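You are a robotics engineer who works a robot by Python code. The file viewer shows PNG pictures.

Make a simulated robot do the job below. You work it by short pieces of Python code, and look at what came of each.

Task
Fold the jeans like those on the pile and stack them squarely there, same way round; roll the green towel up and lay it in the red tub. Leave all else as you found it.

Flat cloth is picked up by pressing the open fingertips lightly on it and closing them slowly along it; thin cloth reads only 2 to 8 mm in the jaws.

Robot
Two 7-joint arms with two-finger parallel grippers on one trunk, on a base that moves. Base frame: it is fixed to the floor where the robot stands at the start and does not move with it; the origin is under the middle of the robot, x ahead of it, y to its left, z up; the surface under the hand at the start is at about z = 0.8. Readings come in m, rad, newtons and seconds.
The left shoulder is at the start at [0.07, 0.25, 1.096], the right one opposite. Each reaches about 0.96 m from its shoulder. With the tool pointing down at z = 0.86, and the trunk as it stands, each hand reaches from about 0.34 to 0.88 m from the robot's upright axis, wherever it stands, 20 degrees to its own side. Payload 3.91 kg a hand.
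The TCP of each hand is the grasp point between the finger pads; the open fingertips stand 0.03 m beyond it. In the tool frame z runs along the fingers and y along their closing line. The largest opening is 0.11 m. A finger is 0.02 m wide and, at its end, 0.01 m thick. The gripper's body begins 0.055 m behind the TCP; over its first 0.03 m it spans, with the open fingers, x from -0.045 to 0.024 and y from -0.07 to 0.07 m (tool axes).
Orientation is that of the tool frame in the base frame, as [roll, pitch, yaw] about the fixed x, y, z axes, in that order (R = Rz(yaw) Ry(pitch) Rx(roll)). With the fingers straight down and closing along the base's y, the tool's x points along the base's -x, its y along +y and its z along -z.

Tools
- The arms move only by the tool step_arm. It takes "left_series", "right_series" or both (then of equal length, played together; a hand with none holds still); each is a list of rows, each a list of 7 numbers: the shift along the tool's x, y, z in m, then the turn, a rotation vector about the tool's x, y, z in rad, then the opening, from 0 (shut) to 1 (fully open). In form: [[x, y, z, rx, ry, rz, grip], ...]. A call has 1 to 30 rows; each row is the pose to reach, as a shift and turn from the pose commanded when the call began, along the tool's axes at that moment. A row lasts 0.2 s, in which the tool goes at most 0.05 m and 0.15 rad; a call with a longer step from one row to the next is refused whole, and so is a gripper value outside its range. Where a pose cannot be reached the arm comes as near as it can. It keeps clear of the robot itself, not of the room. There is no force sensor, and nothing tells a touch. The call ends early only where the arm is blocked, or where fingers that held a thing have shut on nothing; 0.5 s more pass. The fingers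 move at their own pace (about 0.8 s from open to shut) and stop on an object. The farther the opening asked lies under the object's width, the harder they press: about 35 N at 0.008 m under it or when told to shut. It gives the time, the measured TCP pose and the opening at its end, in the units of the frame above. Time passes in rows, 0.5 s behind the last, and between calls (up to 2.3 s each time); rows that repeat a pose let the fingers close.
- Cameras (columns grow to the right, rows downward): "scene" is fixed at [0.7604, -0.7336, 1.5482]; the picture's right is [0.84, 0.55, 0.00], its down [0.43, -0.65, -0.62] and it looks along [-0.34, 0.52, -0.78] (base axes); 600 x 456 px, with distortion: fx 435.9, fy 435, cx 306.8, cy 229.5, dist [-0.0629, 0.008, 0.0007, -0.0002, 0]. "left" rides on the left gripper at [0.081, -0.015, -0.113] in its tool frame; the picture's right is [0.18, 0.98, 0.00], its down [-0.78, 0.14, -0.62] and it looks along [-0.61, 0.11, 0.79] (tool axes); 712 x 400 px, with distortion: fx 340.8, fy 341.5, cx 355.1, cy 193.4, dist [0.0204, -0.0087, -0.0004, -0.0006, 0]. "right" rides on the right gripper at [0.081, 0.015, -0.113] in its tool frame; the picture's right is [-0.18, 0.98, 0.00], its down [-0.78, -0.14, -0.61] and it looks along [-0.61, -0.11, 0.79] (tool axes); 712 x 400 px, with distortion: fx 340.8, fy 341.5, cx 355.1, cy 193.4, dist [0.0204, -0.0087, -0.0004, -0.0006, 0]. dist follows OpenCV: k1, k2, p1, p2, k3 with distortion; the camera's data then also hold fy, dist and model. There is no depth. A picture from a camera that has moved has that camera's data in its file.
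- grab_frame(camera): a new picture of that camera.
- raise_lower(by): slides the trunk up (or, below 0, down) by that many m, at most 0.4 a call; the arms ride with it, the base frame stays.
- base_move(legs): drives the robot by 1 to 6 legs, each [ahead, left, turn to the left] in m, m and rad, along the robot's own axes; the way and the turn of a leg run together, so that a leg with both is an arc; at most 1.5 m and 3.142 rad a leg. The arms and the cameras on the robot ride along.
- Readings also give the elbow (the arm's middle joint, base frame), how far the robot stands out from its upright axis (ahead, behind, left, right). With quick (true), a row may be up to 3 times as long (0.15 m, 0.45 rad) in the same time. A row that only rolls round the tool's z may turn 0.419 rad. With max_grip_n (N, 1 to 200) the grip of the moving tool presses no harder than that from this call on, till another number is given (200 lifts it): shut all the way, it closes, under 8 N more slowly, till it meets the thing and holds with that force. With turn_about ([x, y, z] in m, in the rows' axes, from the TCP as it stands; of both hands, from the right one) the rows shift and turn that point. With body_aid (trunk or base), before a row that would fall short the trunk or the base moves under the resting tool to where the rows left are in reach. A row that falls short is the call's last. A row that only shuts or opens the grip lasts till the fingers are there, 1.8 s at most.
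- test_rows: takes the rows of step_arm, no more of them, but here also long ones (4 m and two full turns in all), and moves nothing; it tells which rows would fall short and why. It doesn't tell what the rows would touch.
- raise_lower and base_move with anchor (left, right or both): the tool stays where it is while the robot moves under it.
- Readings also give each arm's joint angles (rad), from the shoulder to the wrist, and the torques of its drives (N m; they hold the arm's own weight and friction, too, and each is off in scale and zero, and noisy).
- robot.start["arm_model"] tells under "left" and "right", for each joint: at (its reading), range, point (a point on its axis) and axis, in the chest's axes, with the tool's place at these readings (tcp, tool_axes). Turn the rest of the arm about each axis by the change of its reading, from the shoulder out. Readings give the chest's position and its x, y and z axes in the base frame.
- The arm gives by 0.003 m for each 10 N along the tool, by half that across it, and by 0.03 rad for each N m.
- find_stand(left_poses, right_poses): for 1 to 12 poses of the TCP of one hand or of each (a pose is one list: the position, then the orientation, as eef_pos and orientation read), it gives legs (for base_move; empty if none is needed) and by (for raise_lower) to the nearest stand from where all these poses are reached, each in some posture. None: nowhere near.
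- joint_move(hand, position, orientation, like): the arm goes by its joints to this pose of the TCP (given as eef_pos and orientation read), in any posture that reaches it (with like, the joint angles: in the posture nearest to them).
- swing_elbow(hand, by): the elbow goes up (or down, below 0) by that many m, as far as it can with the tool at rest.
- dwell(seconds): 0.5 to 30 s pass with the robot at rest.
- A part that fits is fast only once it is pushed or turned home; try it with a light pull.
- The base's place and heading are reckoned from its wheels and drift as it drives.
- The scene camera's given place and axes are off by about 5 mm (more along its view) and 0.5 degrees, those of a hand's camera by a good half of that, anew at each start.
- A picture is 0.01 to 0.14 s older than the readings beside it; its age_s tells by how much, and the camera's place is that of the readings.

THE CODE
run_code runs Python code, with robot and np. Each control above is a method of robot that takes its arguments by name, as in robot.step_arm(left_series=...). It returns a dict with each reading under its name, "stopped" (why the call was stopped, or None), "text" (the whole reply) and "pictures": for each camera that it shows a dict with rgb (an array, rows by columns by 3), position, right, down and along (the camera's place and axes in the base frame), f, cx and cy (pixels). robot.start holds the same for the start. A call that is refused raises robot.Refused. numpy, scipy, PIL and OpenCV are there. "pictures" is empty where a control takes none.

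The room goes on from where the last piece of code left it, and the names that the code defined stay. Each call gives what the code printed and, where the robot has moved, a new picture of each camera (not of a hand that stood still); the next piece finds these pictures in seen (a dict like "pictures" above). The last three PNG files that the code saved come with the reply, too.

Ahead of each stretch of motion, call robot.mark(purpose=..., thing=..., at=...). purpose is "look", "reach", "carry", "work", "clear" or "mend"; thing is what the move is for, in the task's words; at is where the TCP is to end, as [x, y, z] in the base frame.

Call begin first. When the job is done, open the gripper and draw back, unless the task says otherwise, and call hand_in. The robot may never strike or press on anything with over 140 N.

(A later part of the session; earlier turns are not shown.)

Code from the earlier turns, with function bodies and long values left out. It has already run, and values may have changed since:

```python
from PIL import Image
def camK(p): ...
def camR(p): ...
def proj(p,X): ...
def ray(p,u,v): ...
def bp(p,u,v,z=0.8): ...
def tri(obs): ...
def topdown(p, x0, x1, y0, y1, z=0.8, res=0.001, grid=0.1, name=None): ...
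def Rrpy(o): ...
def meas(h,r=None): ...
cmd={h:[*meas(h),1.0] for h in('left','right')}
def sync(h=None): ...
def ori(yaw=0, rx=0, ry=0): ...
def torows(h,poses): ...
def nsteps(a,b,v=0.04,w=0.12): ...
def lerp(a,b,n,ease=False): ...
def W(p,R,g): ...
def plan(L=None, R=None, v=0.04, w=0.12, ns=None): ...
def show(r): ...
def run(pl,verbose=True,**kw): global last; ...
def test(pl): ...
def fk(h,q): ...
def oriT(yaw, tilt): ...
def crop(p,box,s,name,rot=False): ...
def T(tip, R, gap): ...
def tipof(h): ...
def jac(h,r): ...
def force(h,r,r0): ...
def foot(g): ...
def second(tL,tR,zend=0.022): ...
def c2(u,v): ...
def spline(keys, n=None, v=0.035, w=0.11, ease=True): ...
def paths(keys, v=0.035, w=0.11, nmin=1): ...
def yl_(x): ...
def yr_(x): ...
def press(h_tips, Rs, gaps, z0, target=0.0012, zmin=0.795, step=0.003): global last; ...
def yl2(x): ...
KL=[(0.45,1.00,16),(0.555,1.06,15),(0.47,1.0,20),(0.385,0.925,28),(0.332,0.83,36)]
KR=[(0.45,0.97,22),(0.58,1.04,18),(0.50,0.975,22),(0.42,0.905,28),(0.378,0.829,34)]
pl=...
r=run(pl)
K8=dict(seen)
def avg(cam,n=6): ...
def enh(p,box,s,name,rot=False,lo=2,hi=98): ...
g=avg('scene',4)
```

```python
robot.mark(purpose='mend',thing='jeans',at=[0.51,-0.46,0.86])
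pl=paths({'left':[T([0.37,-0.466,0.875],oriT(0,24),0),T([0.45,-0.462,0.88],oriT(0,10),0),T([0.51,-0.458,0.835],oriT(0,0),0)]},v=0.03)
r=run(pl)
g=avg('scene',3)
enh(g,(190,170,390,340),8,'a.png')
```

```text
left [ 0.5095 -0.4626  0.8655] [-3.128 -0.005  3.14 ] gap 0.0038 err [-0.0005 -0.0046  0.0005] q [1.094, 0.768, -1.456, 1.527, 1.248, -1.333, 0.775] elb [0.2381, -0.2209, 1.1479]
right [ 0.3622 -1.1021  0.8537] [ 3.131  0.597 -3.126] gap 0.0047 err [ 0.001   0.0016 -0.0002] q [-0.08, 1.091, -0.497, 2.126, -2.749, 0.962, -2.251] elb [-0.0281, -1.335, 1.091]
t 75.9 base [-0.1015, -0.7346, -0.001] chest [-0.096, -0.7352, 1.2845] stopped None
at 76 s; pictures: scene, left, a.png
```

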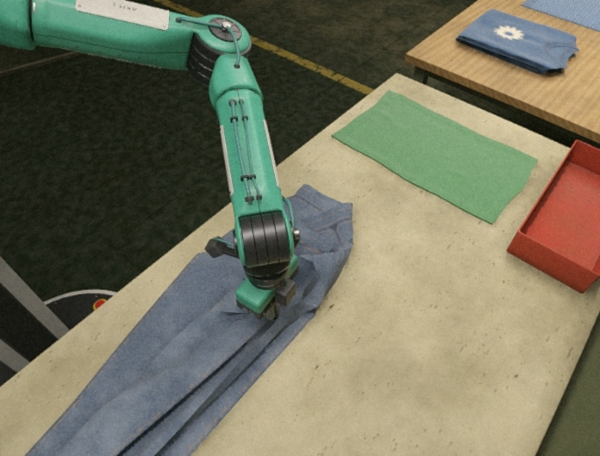

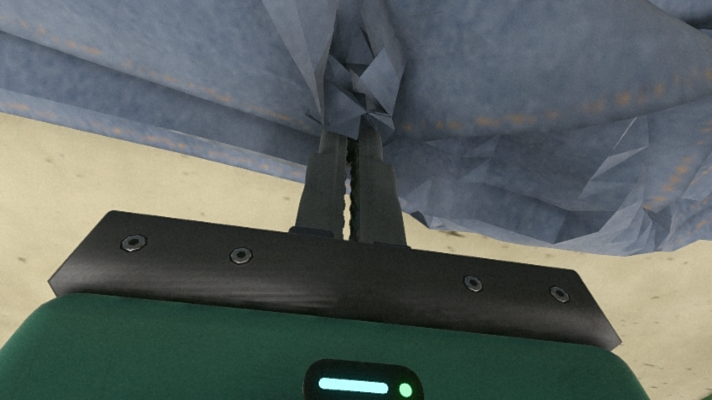

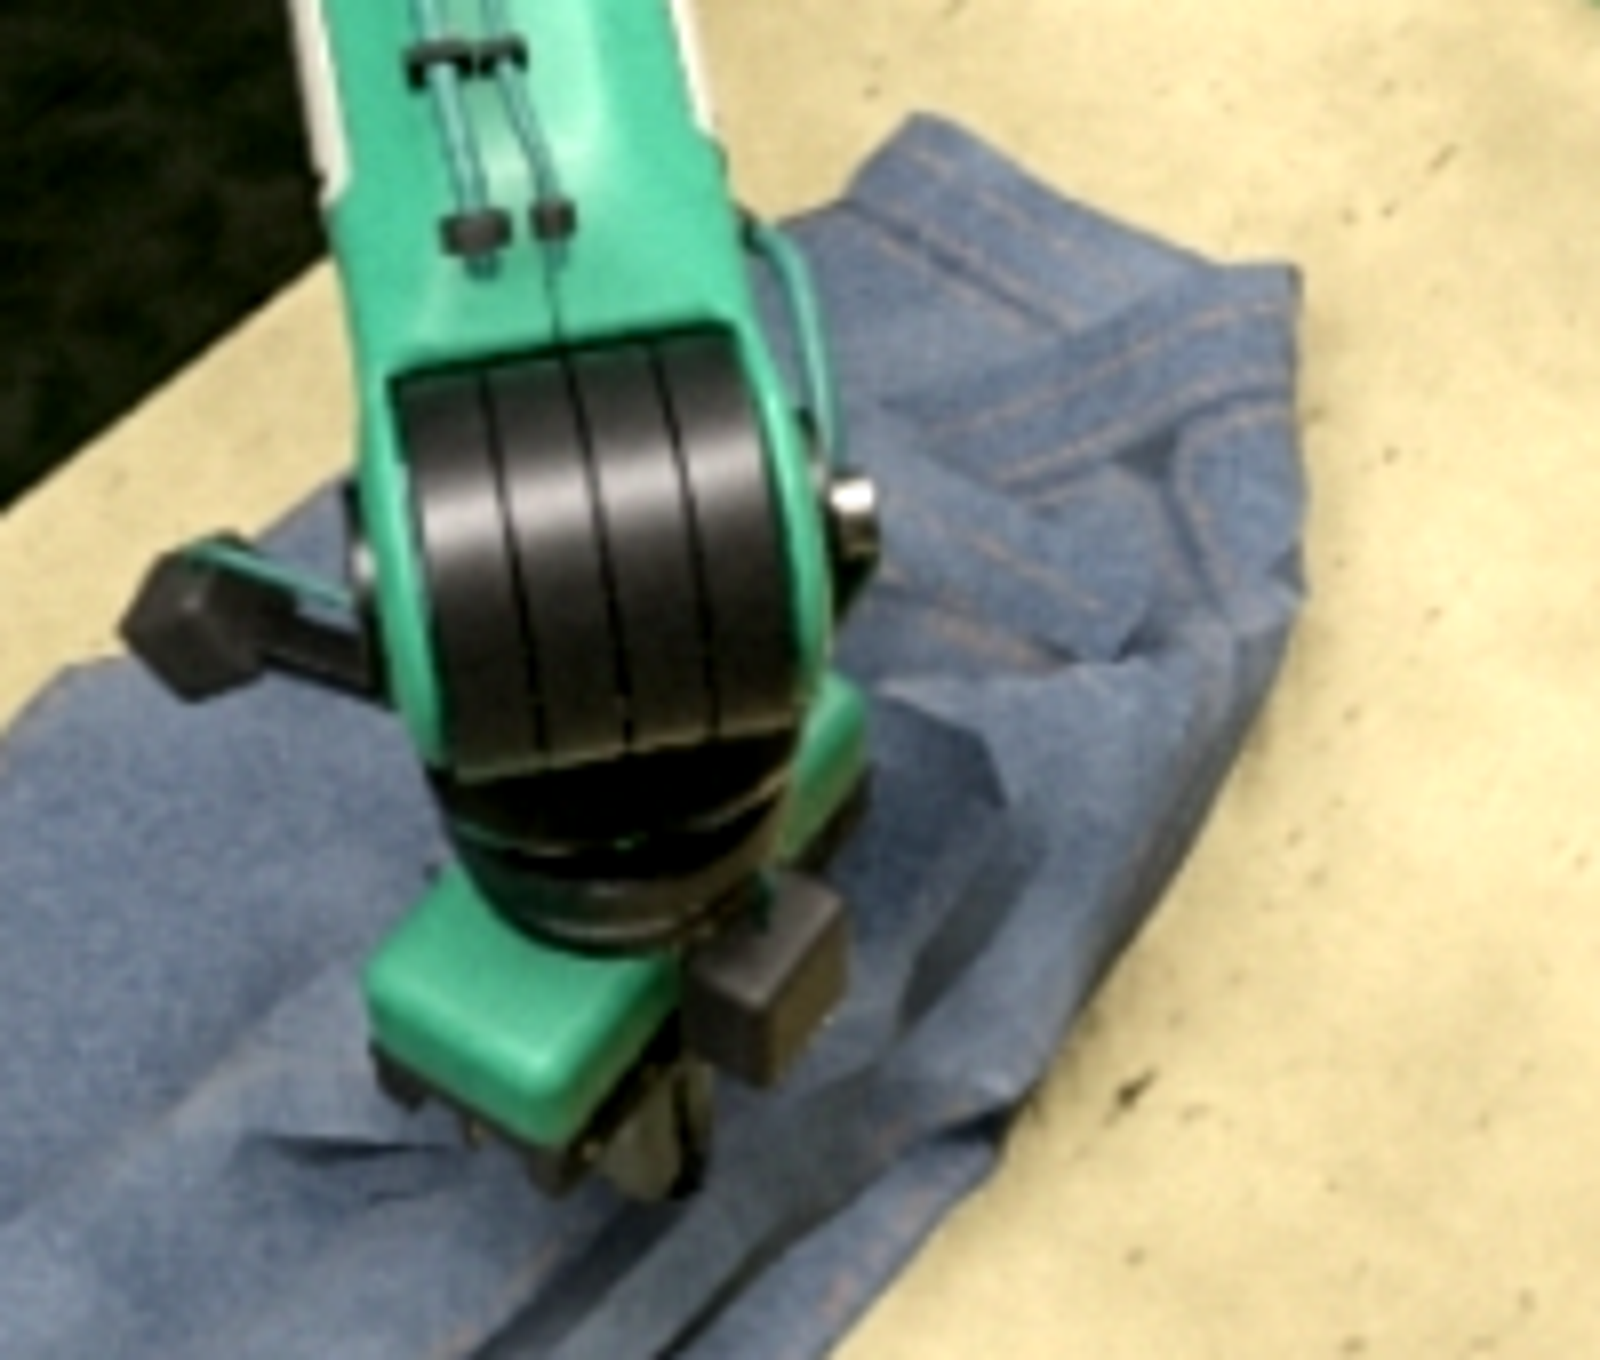

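```python
robot.mark(purpose='mend',thing='jeans',at=[0.46,-0.26,0.93])
a=plan(L=[T([0.51,-0.462,0.84],oriT(0,0),0.035)],ns=[2])
cur=list(cmd['left']); cmd['left']=list(a['left'][-1])
b=paths({'left':[T([0.50,-0.45,0.885],oriT(0,0),0.04),T([0.455,-0.265,0.91],oriT(0,0),0.05)]})
cmd['left']=cur
r=run({'left':a['left']+b['left']})
g=avg('left',3); KA=g
enh(g,(120,0,600,230),3,'a.png',rot=False)
topdown(g,0.35,0.62,-0.5,-0.05,z=0.82,res=0.0003,grid=0.05,name='b.png')
```

```text
left [ 0.4549 -0.2647  0.9393] [-3.138e+00  3.000e-03 -3.141e+00] gap 0.0488 err [-0.0001  0.0003 -0.0007] q [1.101, 1.189, -1.365, 1.651, 1.377, -1.349, 0.464] elb [0.1209, -0.1212, 1.214]
right [ 0.3611 -1.1034  0.8544] [-3.14   0.593 -3.121] gap 0.0047 err [-0.0001  0.0003  0.0005] q [-0.08, 1.089, -0.499, 2.121, -2.754, 0.969, -2.253] elb [-0.0279, -1.3339, 1.0922]
t 78.4 base [-0.1015, -0.7346, -0.001] chest [-0.0974, -0.7337, 1.286] stopped None
at 78 s; pictures: scene, left, a.png, b.png
```

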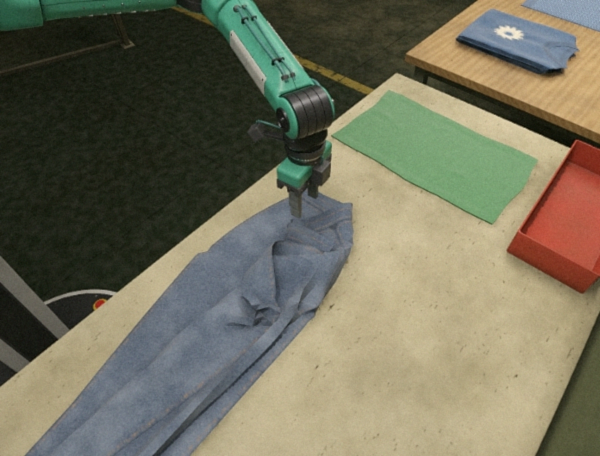

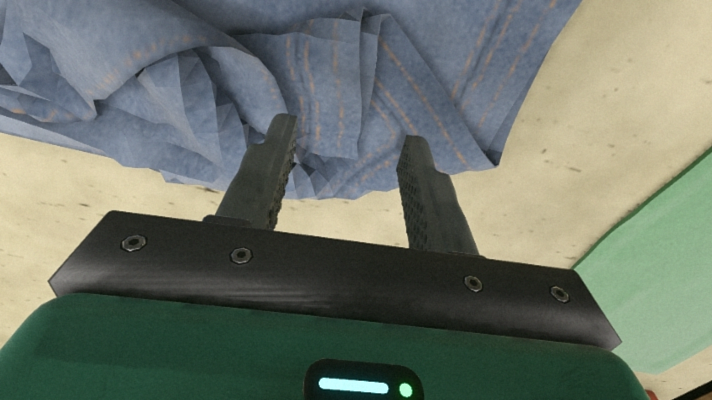

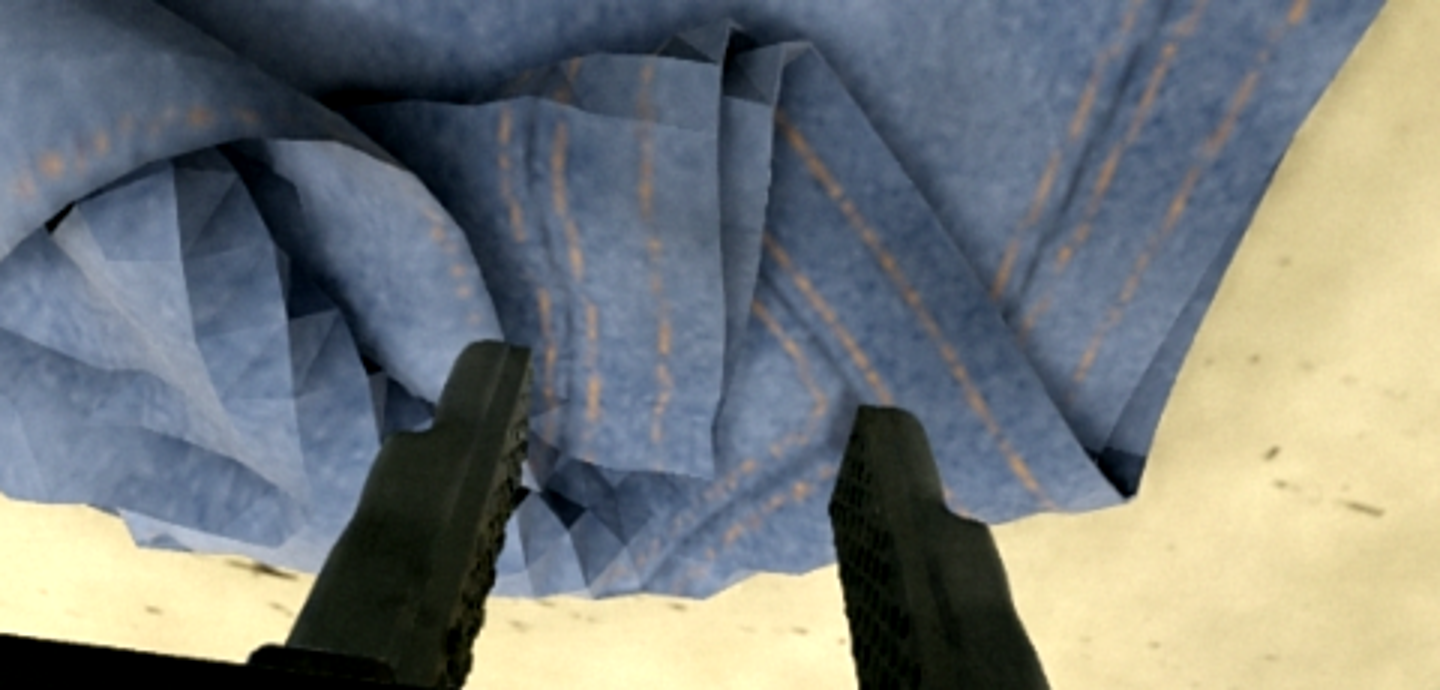

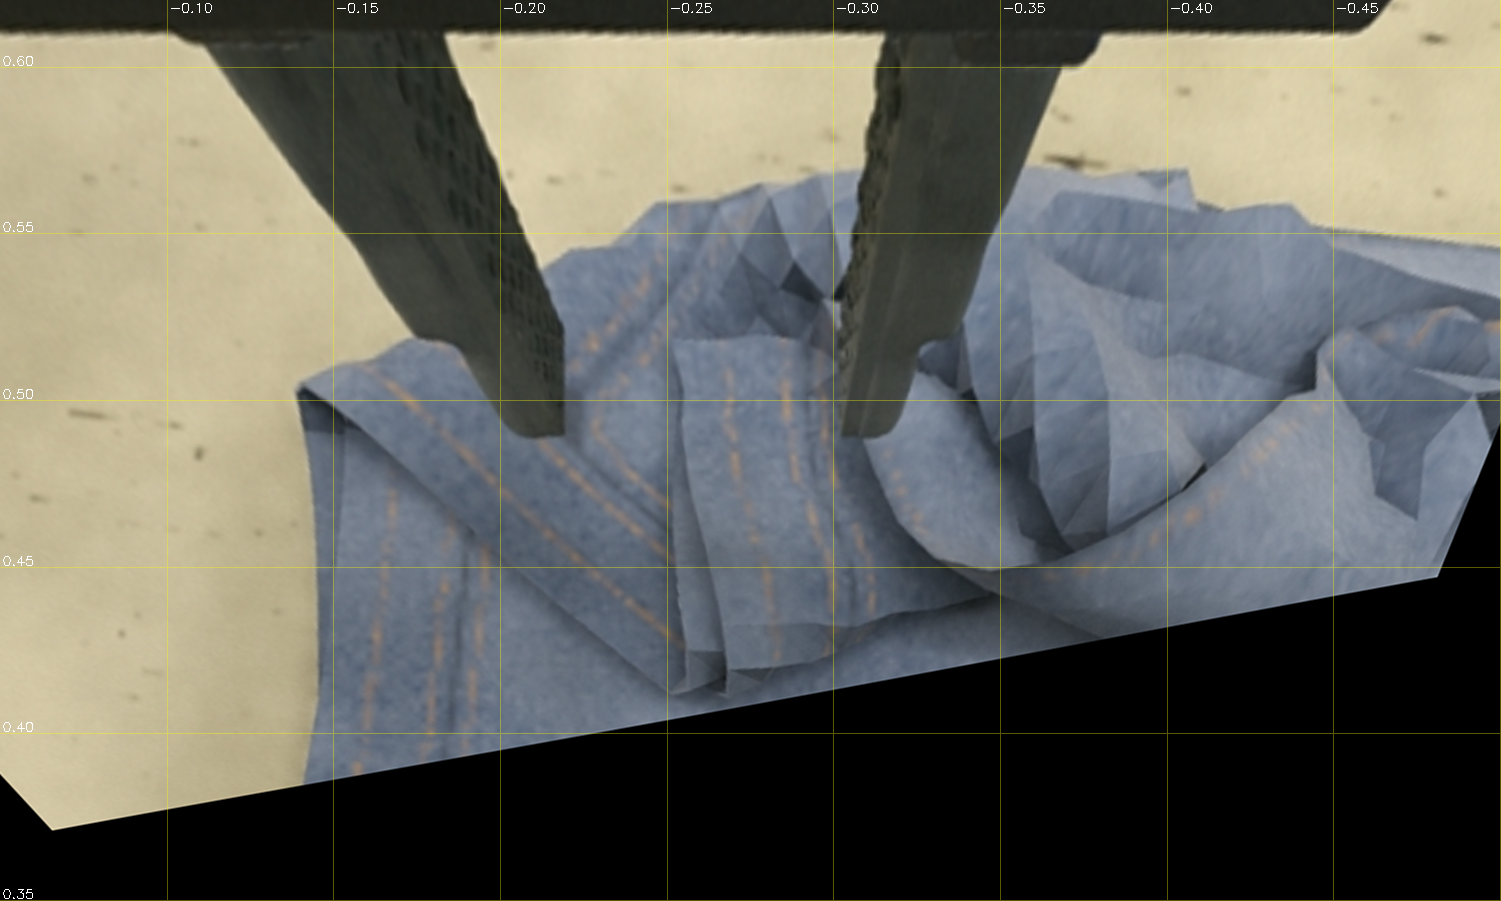

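```python
robot.mark(purpose='mend',thing='jeans',at=[0.503,-0.285,0.837])
RL=oriT(4,0)
pl=plan(L=[T([0.50,-0.284,0.85],RL,0.046),T([0.504,-0.285,0.815],RL,0.046),T([0.504,-0.285,0.8065],RL,0.046),T([0.505,-0.299,0.8065],RL,0.006),T([0.505,-0.299,0.8065],RL,0)],ns=[0,2,2,6,1],v=0.035)
r=run(pl)
if r['left_finger_gap']>0.002:
    r=run(plan(L=[T([0.52,-0.275,0.865],RL,0)],v=0.025))
```

```text
left [ 0.507  -0.2976  0.8412] [-3.14   0.004 -3.068] gap 0.0043 err [0.002  0.0014 0.0047] q [1.031, 0.958, -1.419, 1.375, 1.319, -1.222, 0.508] elb [0.182, -0.1679, 1.1623]
right [ 0.3613 -1.104   0.8539] [-3.142  0.595 -3.122] gap 0.0047 err [ 0.0001 -0.0003  0.    ] q [-0.079, 1.089, -0.499, 2.122, -2.752, 0.969, -2.253] elb [-0.028, -1.334, 1.0909]
t 81.3 base [-0.1015, -0.7346, -0.001] chest [-0.0979, -0.7347, 1.2853] stopped None
left [ 0.5203 -0.2747  0.8943] [-3.136  0.    -3.072] gap 0.0038 err [ 0.0003  0.0003 -0.0007] q [1.11, 0.998, -1.401, 1.379, 1.372, -1.306, 0.454] elb [0.1801, -0.1581, 1.1861]
right [ 0.3616 -1.1036  0.8541] [-3.14   0.593 -3.122] gap 0.0047 err [0.0004 0.0001 0.0002] q [-0.08, 1.089, -0.499, 2.122, -2.754, 0.967, -2.253] elb [-0.0279, -1.3342, 1.0922]
t 82.8 base [-0.1015, -0.7346, -0.001] chest [-0.0969, -0.734, 1.2862] stopped None
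at 83 s; pictures: scene, left
```

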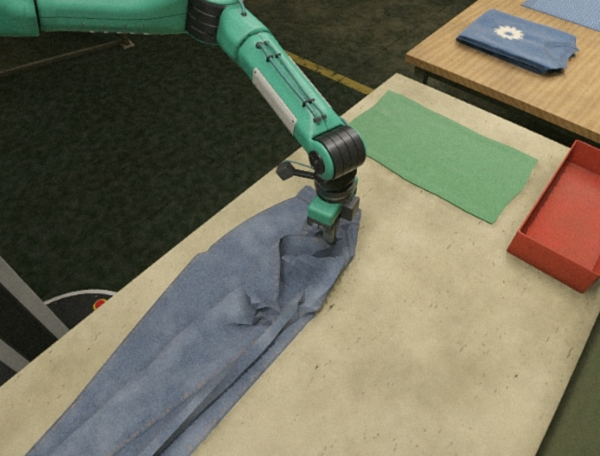

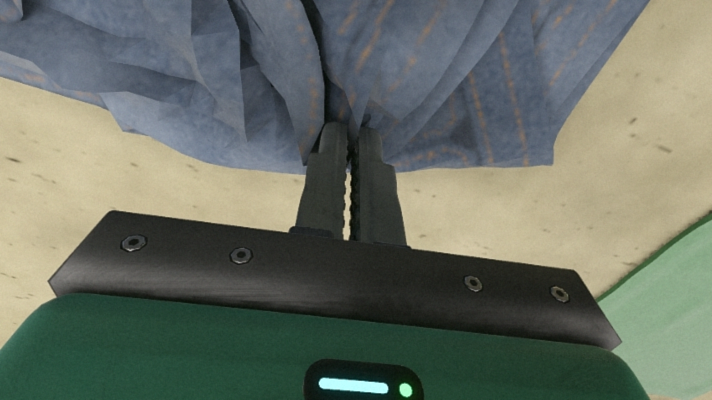

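```python
robot.mark(purpose='mend',thing='jeans',at=[0.58,-0.23,1.02])
pl=paths({'left':[T([0.545,-0.255,0.925],oriT(3,6),0),T([0.585,-0.228,0.99],oriT(2,14),0)],
          'right':[T([0.45,-1.101,0.96],oriT(1,24),0),T([0.59,-1.098,1.04],oriT(1,16),0)]})
r=run(pl)
g=avg('scene',3)
enh(g,(120,130,420,400),5,'a.png')
```

```text
left [ 0.5777 -0.2282  1.019 ] [-3.14   0.246 -3.103] gap 0.0038 err [-0.      0.0001 -0.0001] q [1.262, 1.079, -1.319, 1.389, 1.349, -1.285, 0.349] elb [0.1669, -0.1409, 1.2282]
right [ 0.5824 -1.097   1.0684] [-3.141  0.277 -3.128] gap 0.0047 err [ 0.0007  0.0011 -0.0004] q [0.935, 0.777, -0.677, 1.592, -2.171, 1.707, -2.669] elb [0.2159, -1.255, 1.1239]
t 85.6 base [-0.1015, -0.7346, -0.001] chest [-0.0949, -0.7337, 1.2855] stopped None
at 86 s; pictures: scene, right, left, a.png
```

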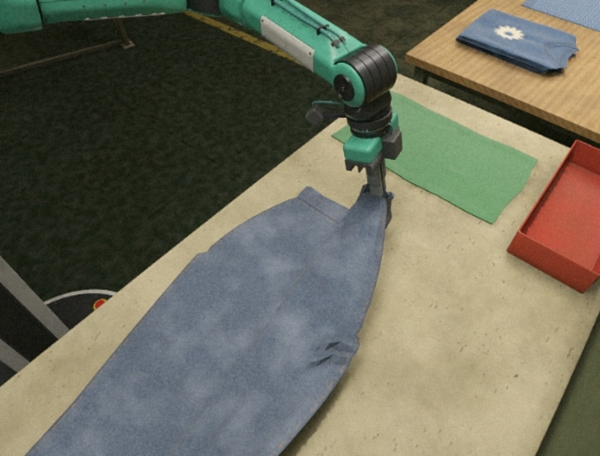

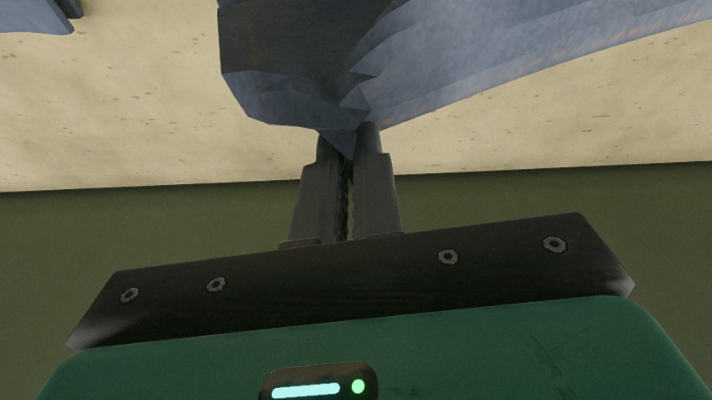

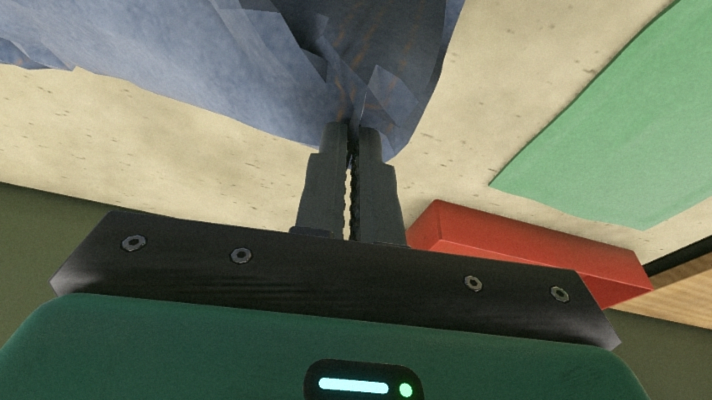

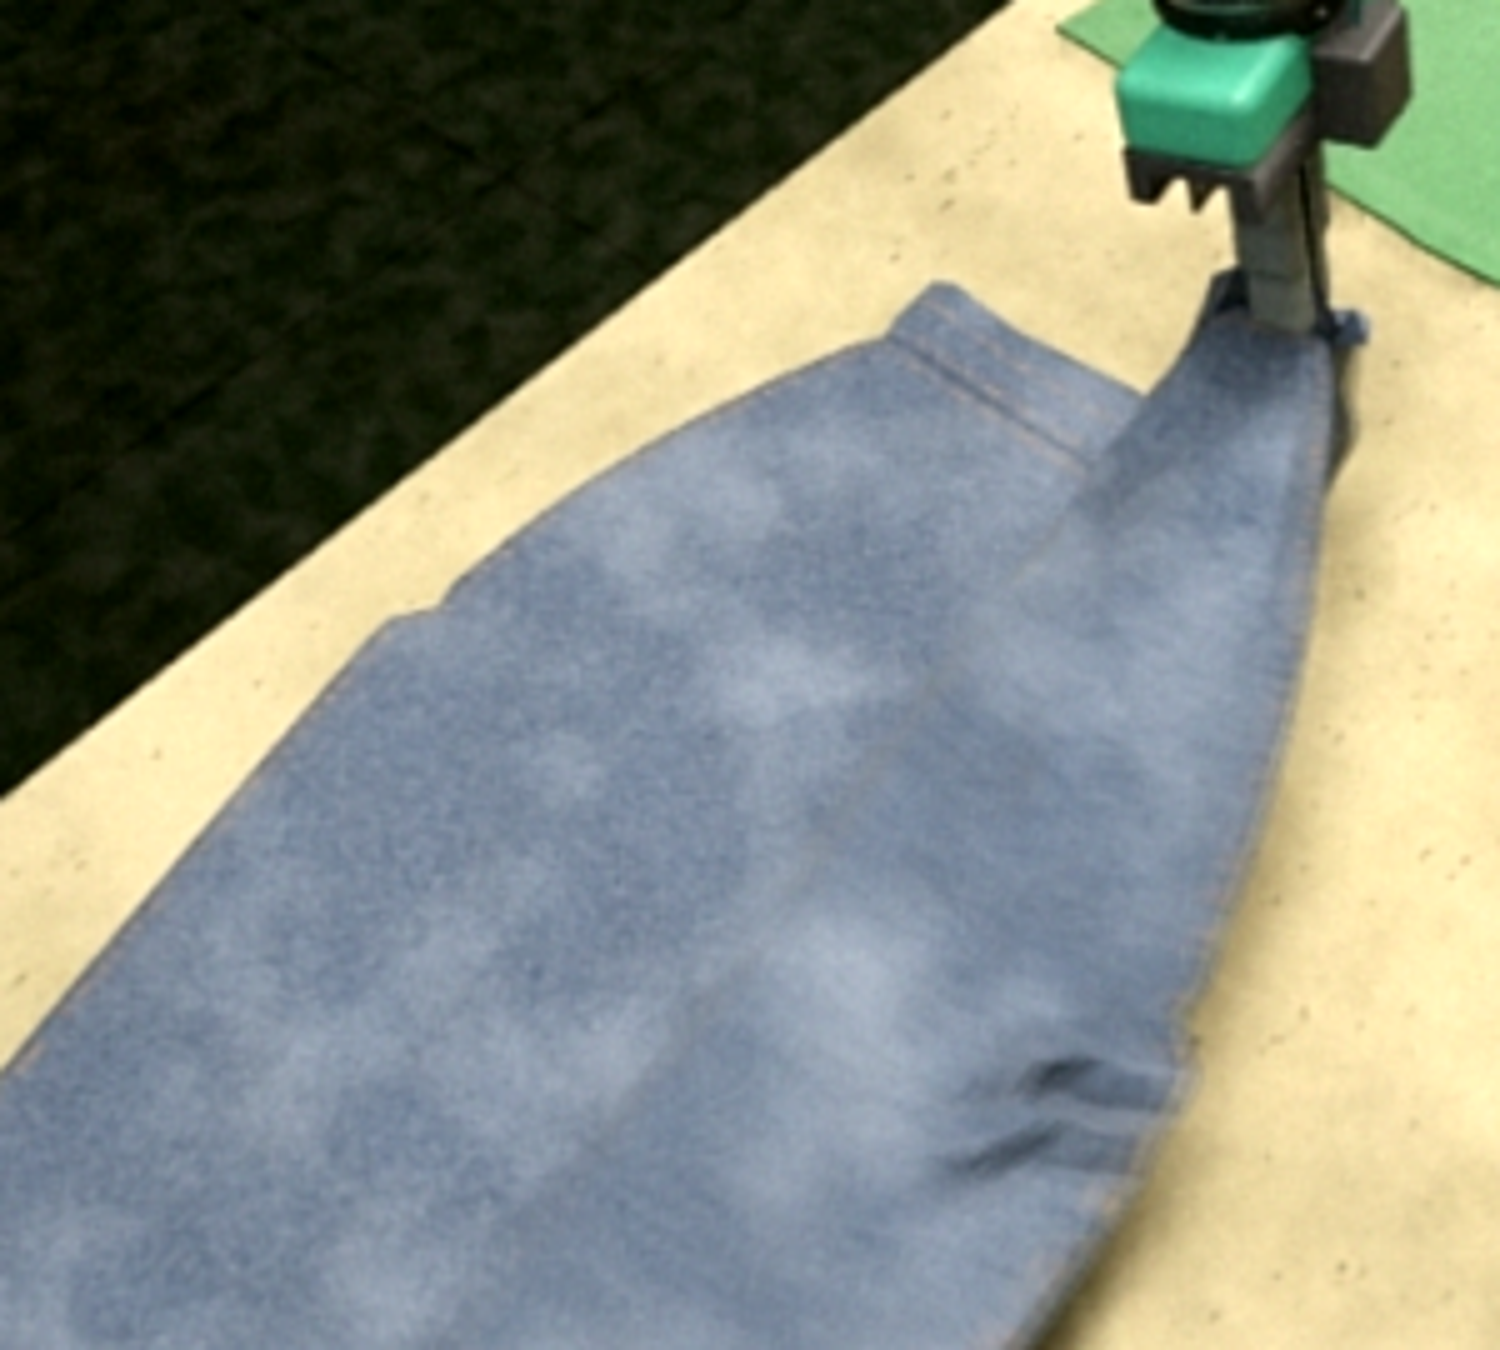

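```python
robot.mark(purpose='mend',thing='jeans',at=[0.43,-0.186,0.853])
pl=paths({'left':[T([0.60,-0.184,0.985],oriT(1,16),0)],'right':[T([0.61,-1.097,1.035],oriT(1,16),0)]},v=0.02)
r=run(pl)
e=meas('left')[0]-cmd['left'][0]
if abs(e[1])<0.003:
    KL=[(0.535,-0.185,0.955,24),(0.477,-0.186,0.897,31),(0.448,-0.186,0.829,38)]
    KR=[(0.53,-1.098,0.975,22),(0.44,-1.099,0.905,28),(0.393,-1.099,0.829,34)]
    pl=paths({'left':[T([x,y,z],oriT(-1,t),0) for x,y,z,t in KL],'right':[T([x,y,z],oriT(1,t),0) for x,y,z,t in KR]},v=0.028)
    r=run(pl)
g=avg('scene',3)
topdown(g,0.2,0.75,-0.95,0.0,z=0.81,res=0.0006,grid=0.1,name='a.png')
```

```text
left [ 0.5921 -0.1836  1.0125] [-3.137  0.278 -3.122] gap 0.0038 err [ 0.0004  0.0005 -0.0013] q [1.243, 1.073, -1.295, 1.26, 1.377, -1.234, 0.197] elb [0.1678, -0.1422, 1.2241]
right [ 0.6027 -1.0968  1.0633] [ 3.14   0.277 -3.128] gap 0.0047 err [ 0.001   0.0003 -0.0005] q [0.965, 0.744, -0.698, 1.513, -2.189, 1.682, -2.702] elb [0.2281, -1.2449, 1.126]
t 87.1 base [-0.1015, -0.7346, -0.001] chest [-0.0946, -0.7334, 1.2855] stopped None
left [ 0.4296 -0.1857  0.8525] [-3.14   0.661  3.128] gap 0.0038 err [ 0.0001 -0.     -0.0001] q [0.705, 1.407, -1.372, 1.714, 0.684, -0.382, 0.88] elb [0.027, -0.0931, 1.2241]
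right [ 0.3753 -1.0988  0.8541] [-3.14   0.592 -3.124] gap 0.0047 err [-0.0009  0.0005  0.0002] q [0.066, 1.121, -0.651, 2.094, -2.745, 0.962, -2.19] elb [-0.0019, -1.3391, 1.103]
t 90.9 base [-0.1015, -0.7346, -0.001] chest [-0.0976, -0.7337, 1.2858] stopped None
at 91 s; pictures: scene, right, left, a.png
```

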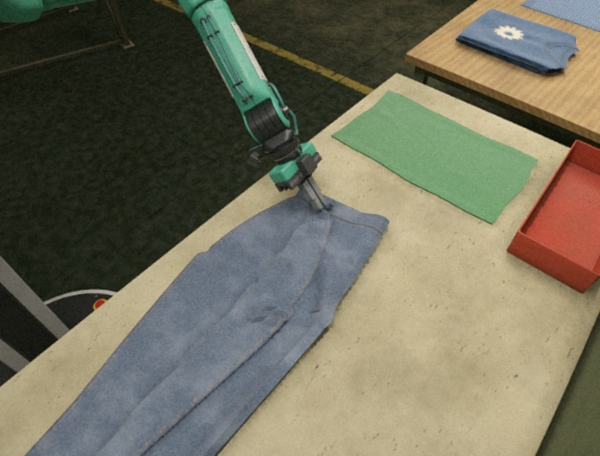

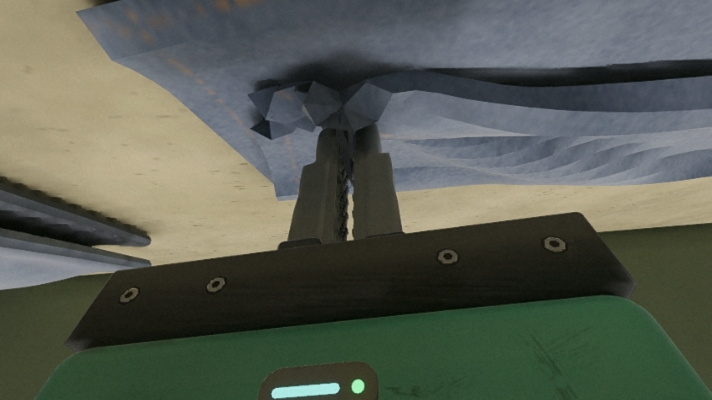

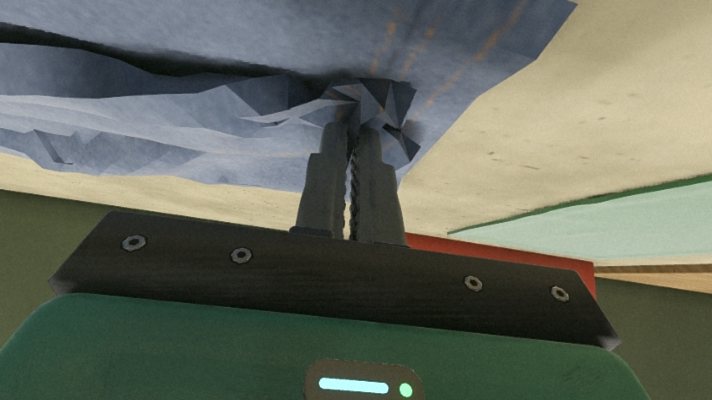

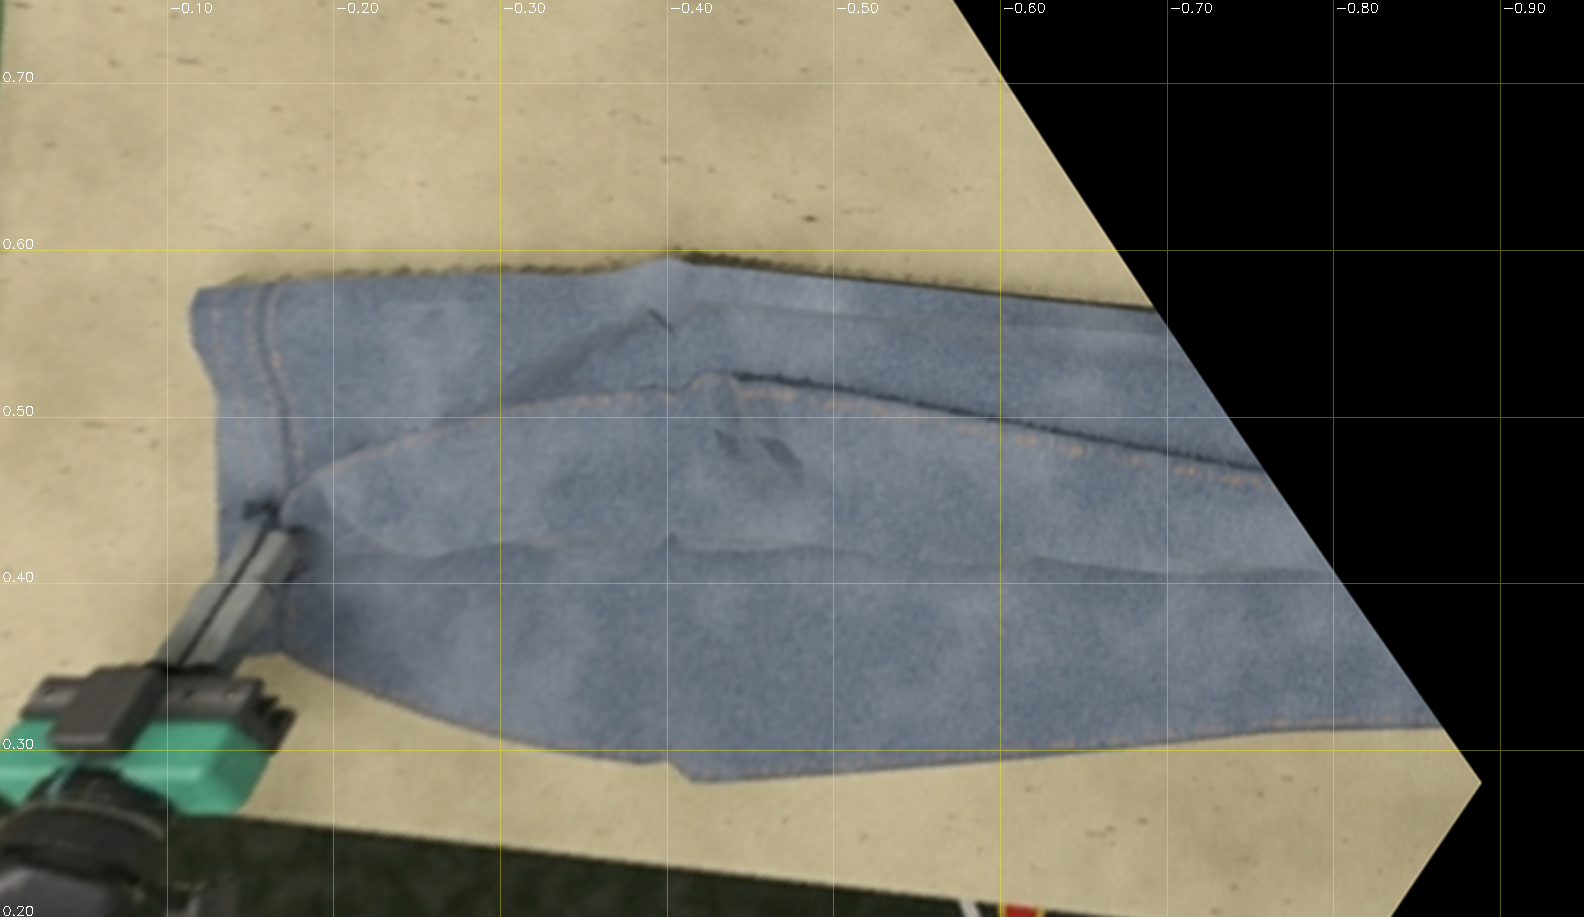

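```python
robot.mark(purpose='mend',thing='jeans',at=[0.39,-0.18,0.858])
pl=paths({'left':[T([0.412,-0.179,0.836],oriT(-1,38),0)],'right':[T([0.370,-1.099,0.836],oriT(1,34),0)]},v=0.012)
r=run(pl)
g=avg('scene',3)
topdown(g,0.2,0.75,-0.95,0.0,z=0.81,res=0.0006,grid=0.1,name='a.png')
```

```text
left [ 0.3941 -0.179   0.8591] [-3.14   0.663  3.126] gap 0.0038 err [ 0.0006 -0.0003 -0.0005] q [0.641, 1.489, -1.363, 1.789, 0.576, -0.342, 0.993] elb [0.0039, -0.087, 1.246]
right [ 0.353  -1.0986  0.8614] [-3.14   0.592 -3.124] gap 0.0047 err [-0.0002  0.0007  0.0005] q [0.01, 1.169, -0.637, 2.157, -2.777, 0.956, -2.133] elb [-0.012, -1.3481, 1.1189]
t 92.2 base [-0.1015, -0.7346, -0.001] chest [-0.0979, -0.7339, 1.2858] stopped None
at 92 s; pictures: scene, right, left, a.png
```

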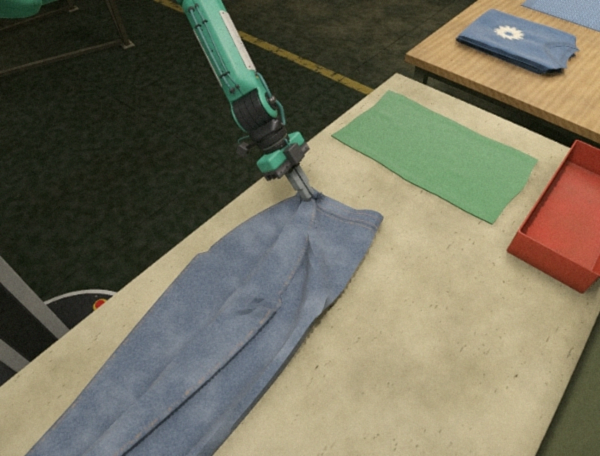

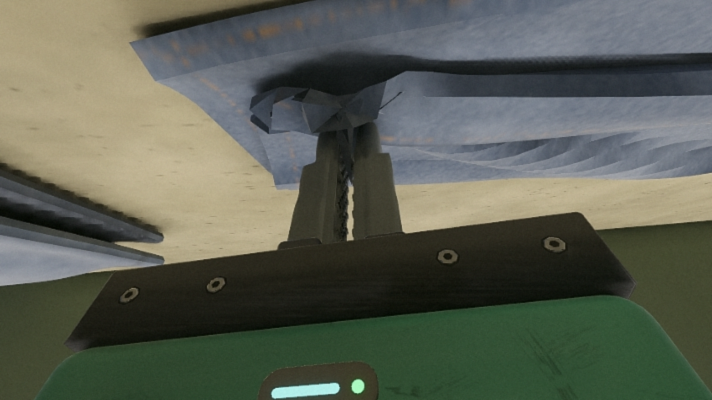

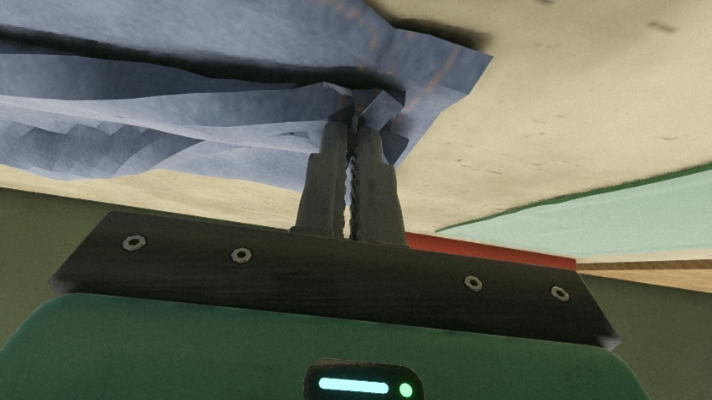

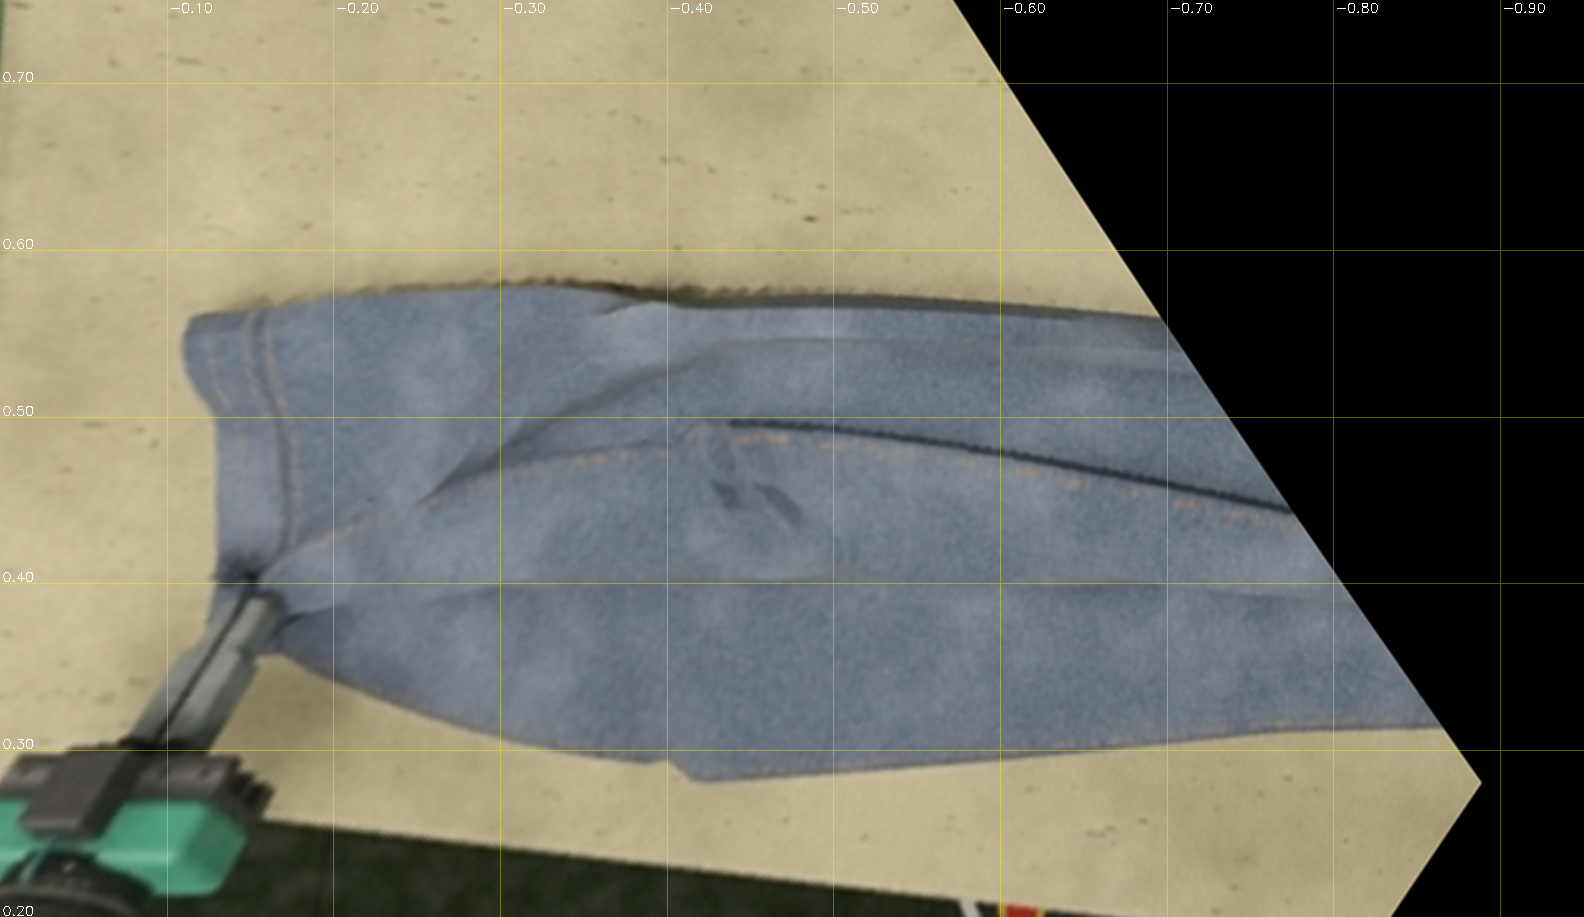

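```python
robot.mark(purpose='work',thing='jeans',at=[0.50,-0.75,0.90])
def chain(*segs):
    # segs: functions returning plans, each begun where the last ended
    save={h:list(cmd[h]) for h in cmd}; out={}
    for f in segs:
        p=f()
        for h in p: out.setdefault(h,[]).extend(p[h]); cmd[h]=list(p[h][-1])
    for h in cmd: cmd[h]=save[h]
    return out
pl=chain(lambda:plan(L=[T([0.405,-0.179,0.834],oriT(-1,38),0.035)],R=[T([0.365,-1.099,0.834],oriT(1,34),0.035)],ns=[2]),
         lambda:paths({'left':[T([0.365,-0.181,0.85],oriT(-1,36),0.04),T([0.39,-0.30,0.90],oriT(0,20),0.08),T([0.50,-0.50,0.885],oriT(0,0),0.11)],
                       'right':[T([0.325,-1.097,0.85],oriT(1,32),0.04),T([0.37,-0.97,0.90],oriT(0,18),0.08),T([0.47,-0.76,0.885],oriT(-5,0),0.11)]}))
t=test(pl)
if 'every row is in reach' in t['text']: r=run(pl)
```

```text
16 rows; every row is in reach
left [ 0.5003 -0.4997  0.9149] [-3.14  -0.004  3.14 ] gap 0.11 err [ 0.0003  0.0003 -0.0001] q [1.037, 0.728, -1.272, 1.637, 1.176, -1.524, 0.857] elb [0.2408, -0.2331, 1.132]
right [ 0.4694 -0.7592  0.9154] [-3.135e+00  2.000e-03  3.055e+00] gap 0.11 err [-0.0006  0.0008  0.0004] q [0.895, 0.272, -1.117, 1.576, -2.238, 1.768, -1.972] elb [0.2799, -1.0739, 1.0492]
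t 96.1 base [-0.1015, -0.7346, -0.001] chest [-0.0945, -0.7332, 1.2855] stopped None
at 96 s; pictures: scene, right, left
```

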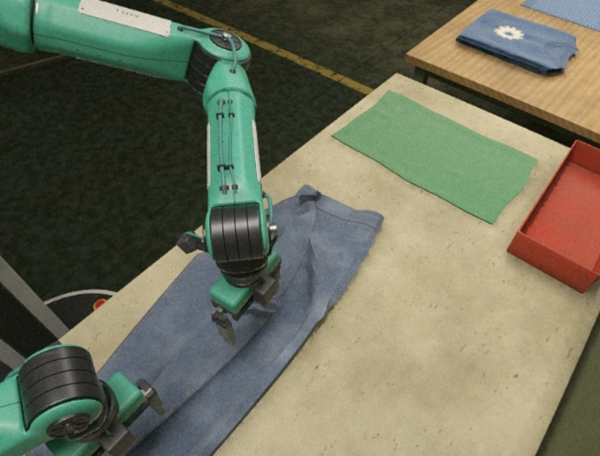

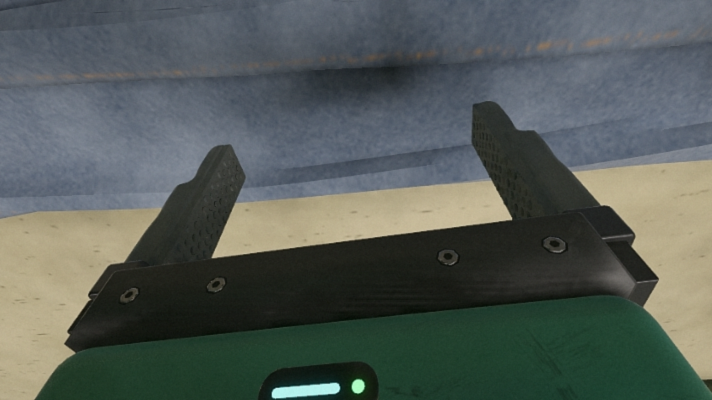

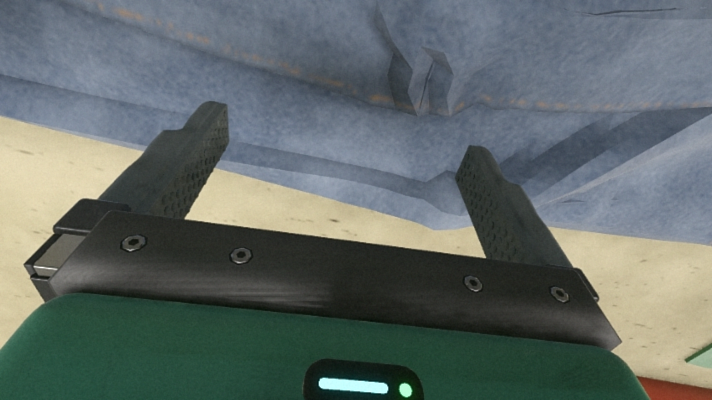

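```python
a=topdown(seen['left'],0.35,0.65,-1.05,-0.2,z=0.815,res=0.0005,grid=0.05)
b=topdown(seen['right'],0.35,0.65,-1.05,-0.2,z=0.815,res=0.0005,grid=0.05)
Image.fromarray(np.vstack([a,b])).save('a.png')
topdown(seen['scene'],0.2,0.75,-0.95,0.0,z=0.81,res=0.0006,grid=0.1,name='b.png')
```

```text
at 96 s; pictures: a.png, b.png
```

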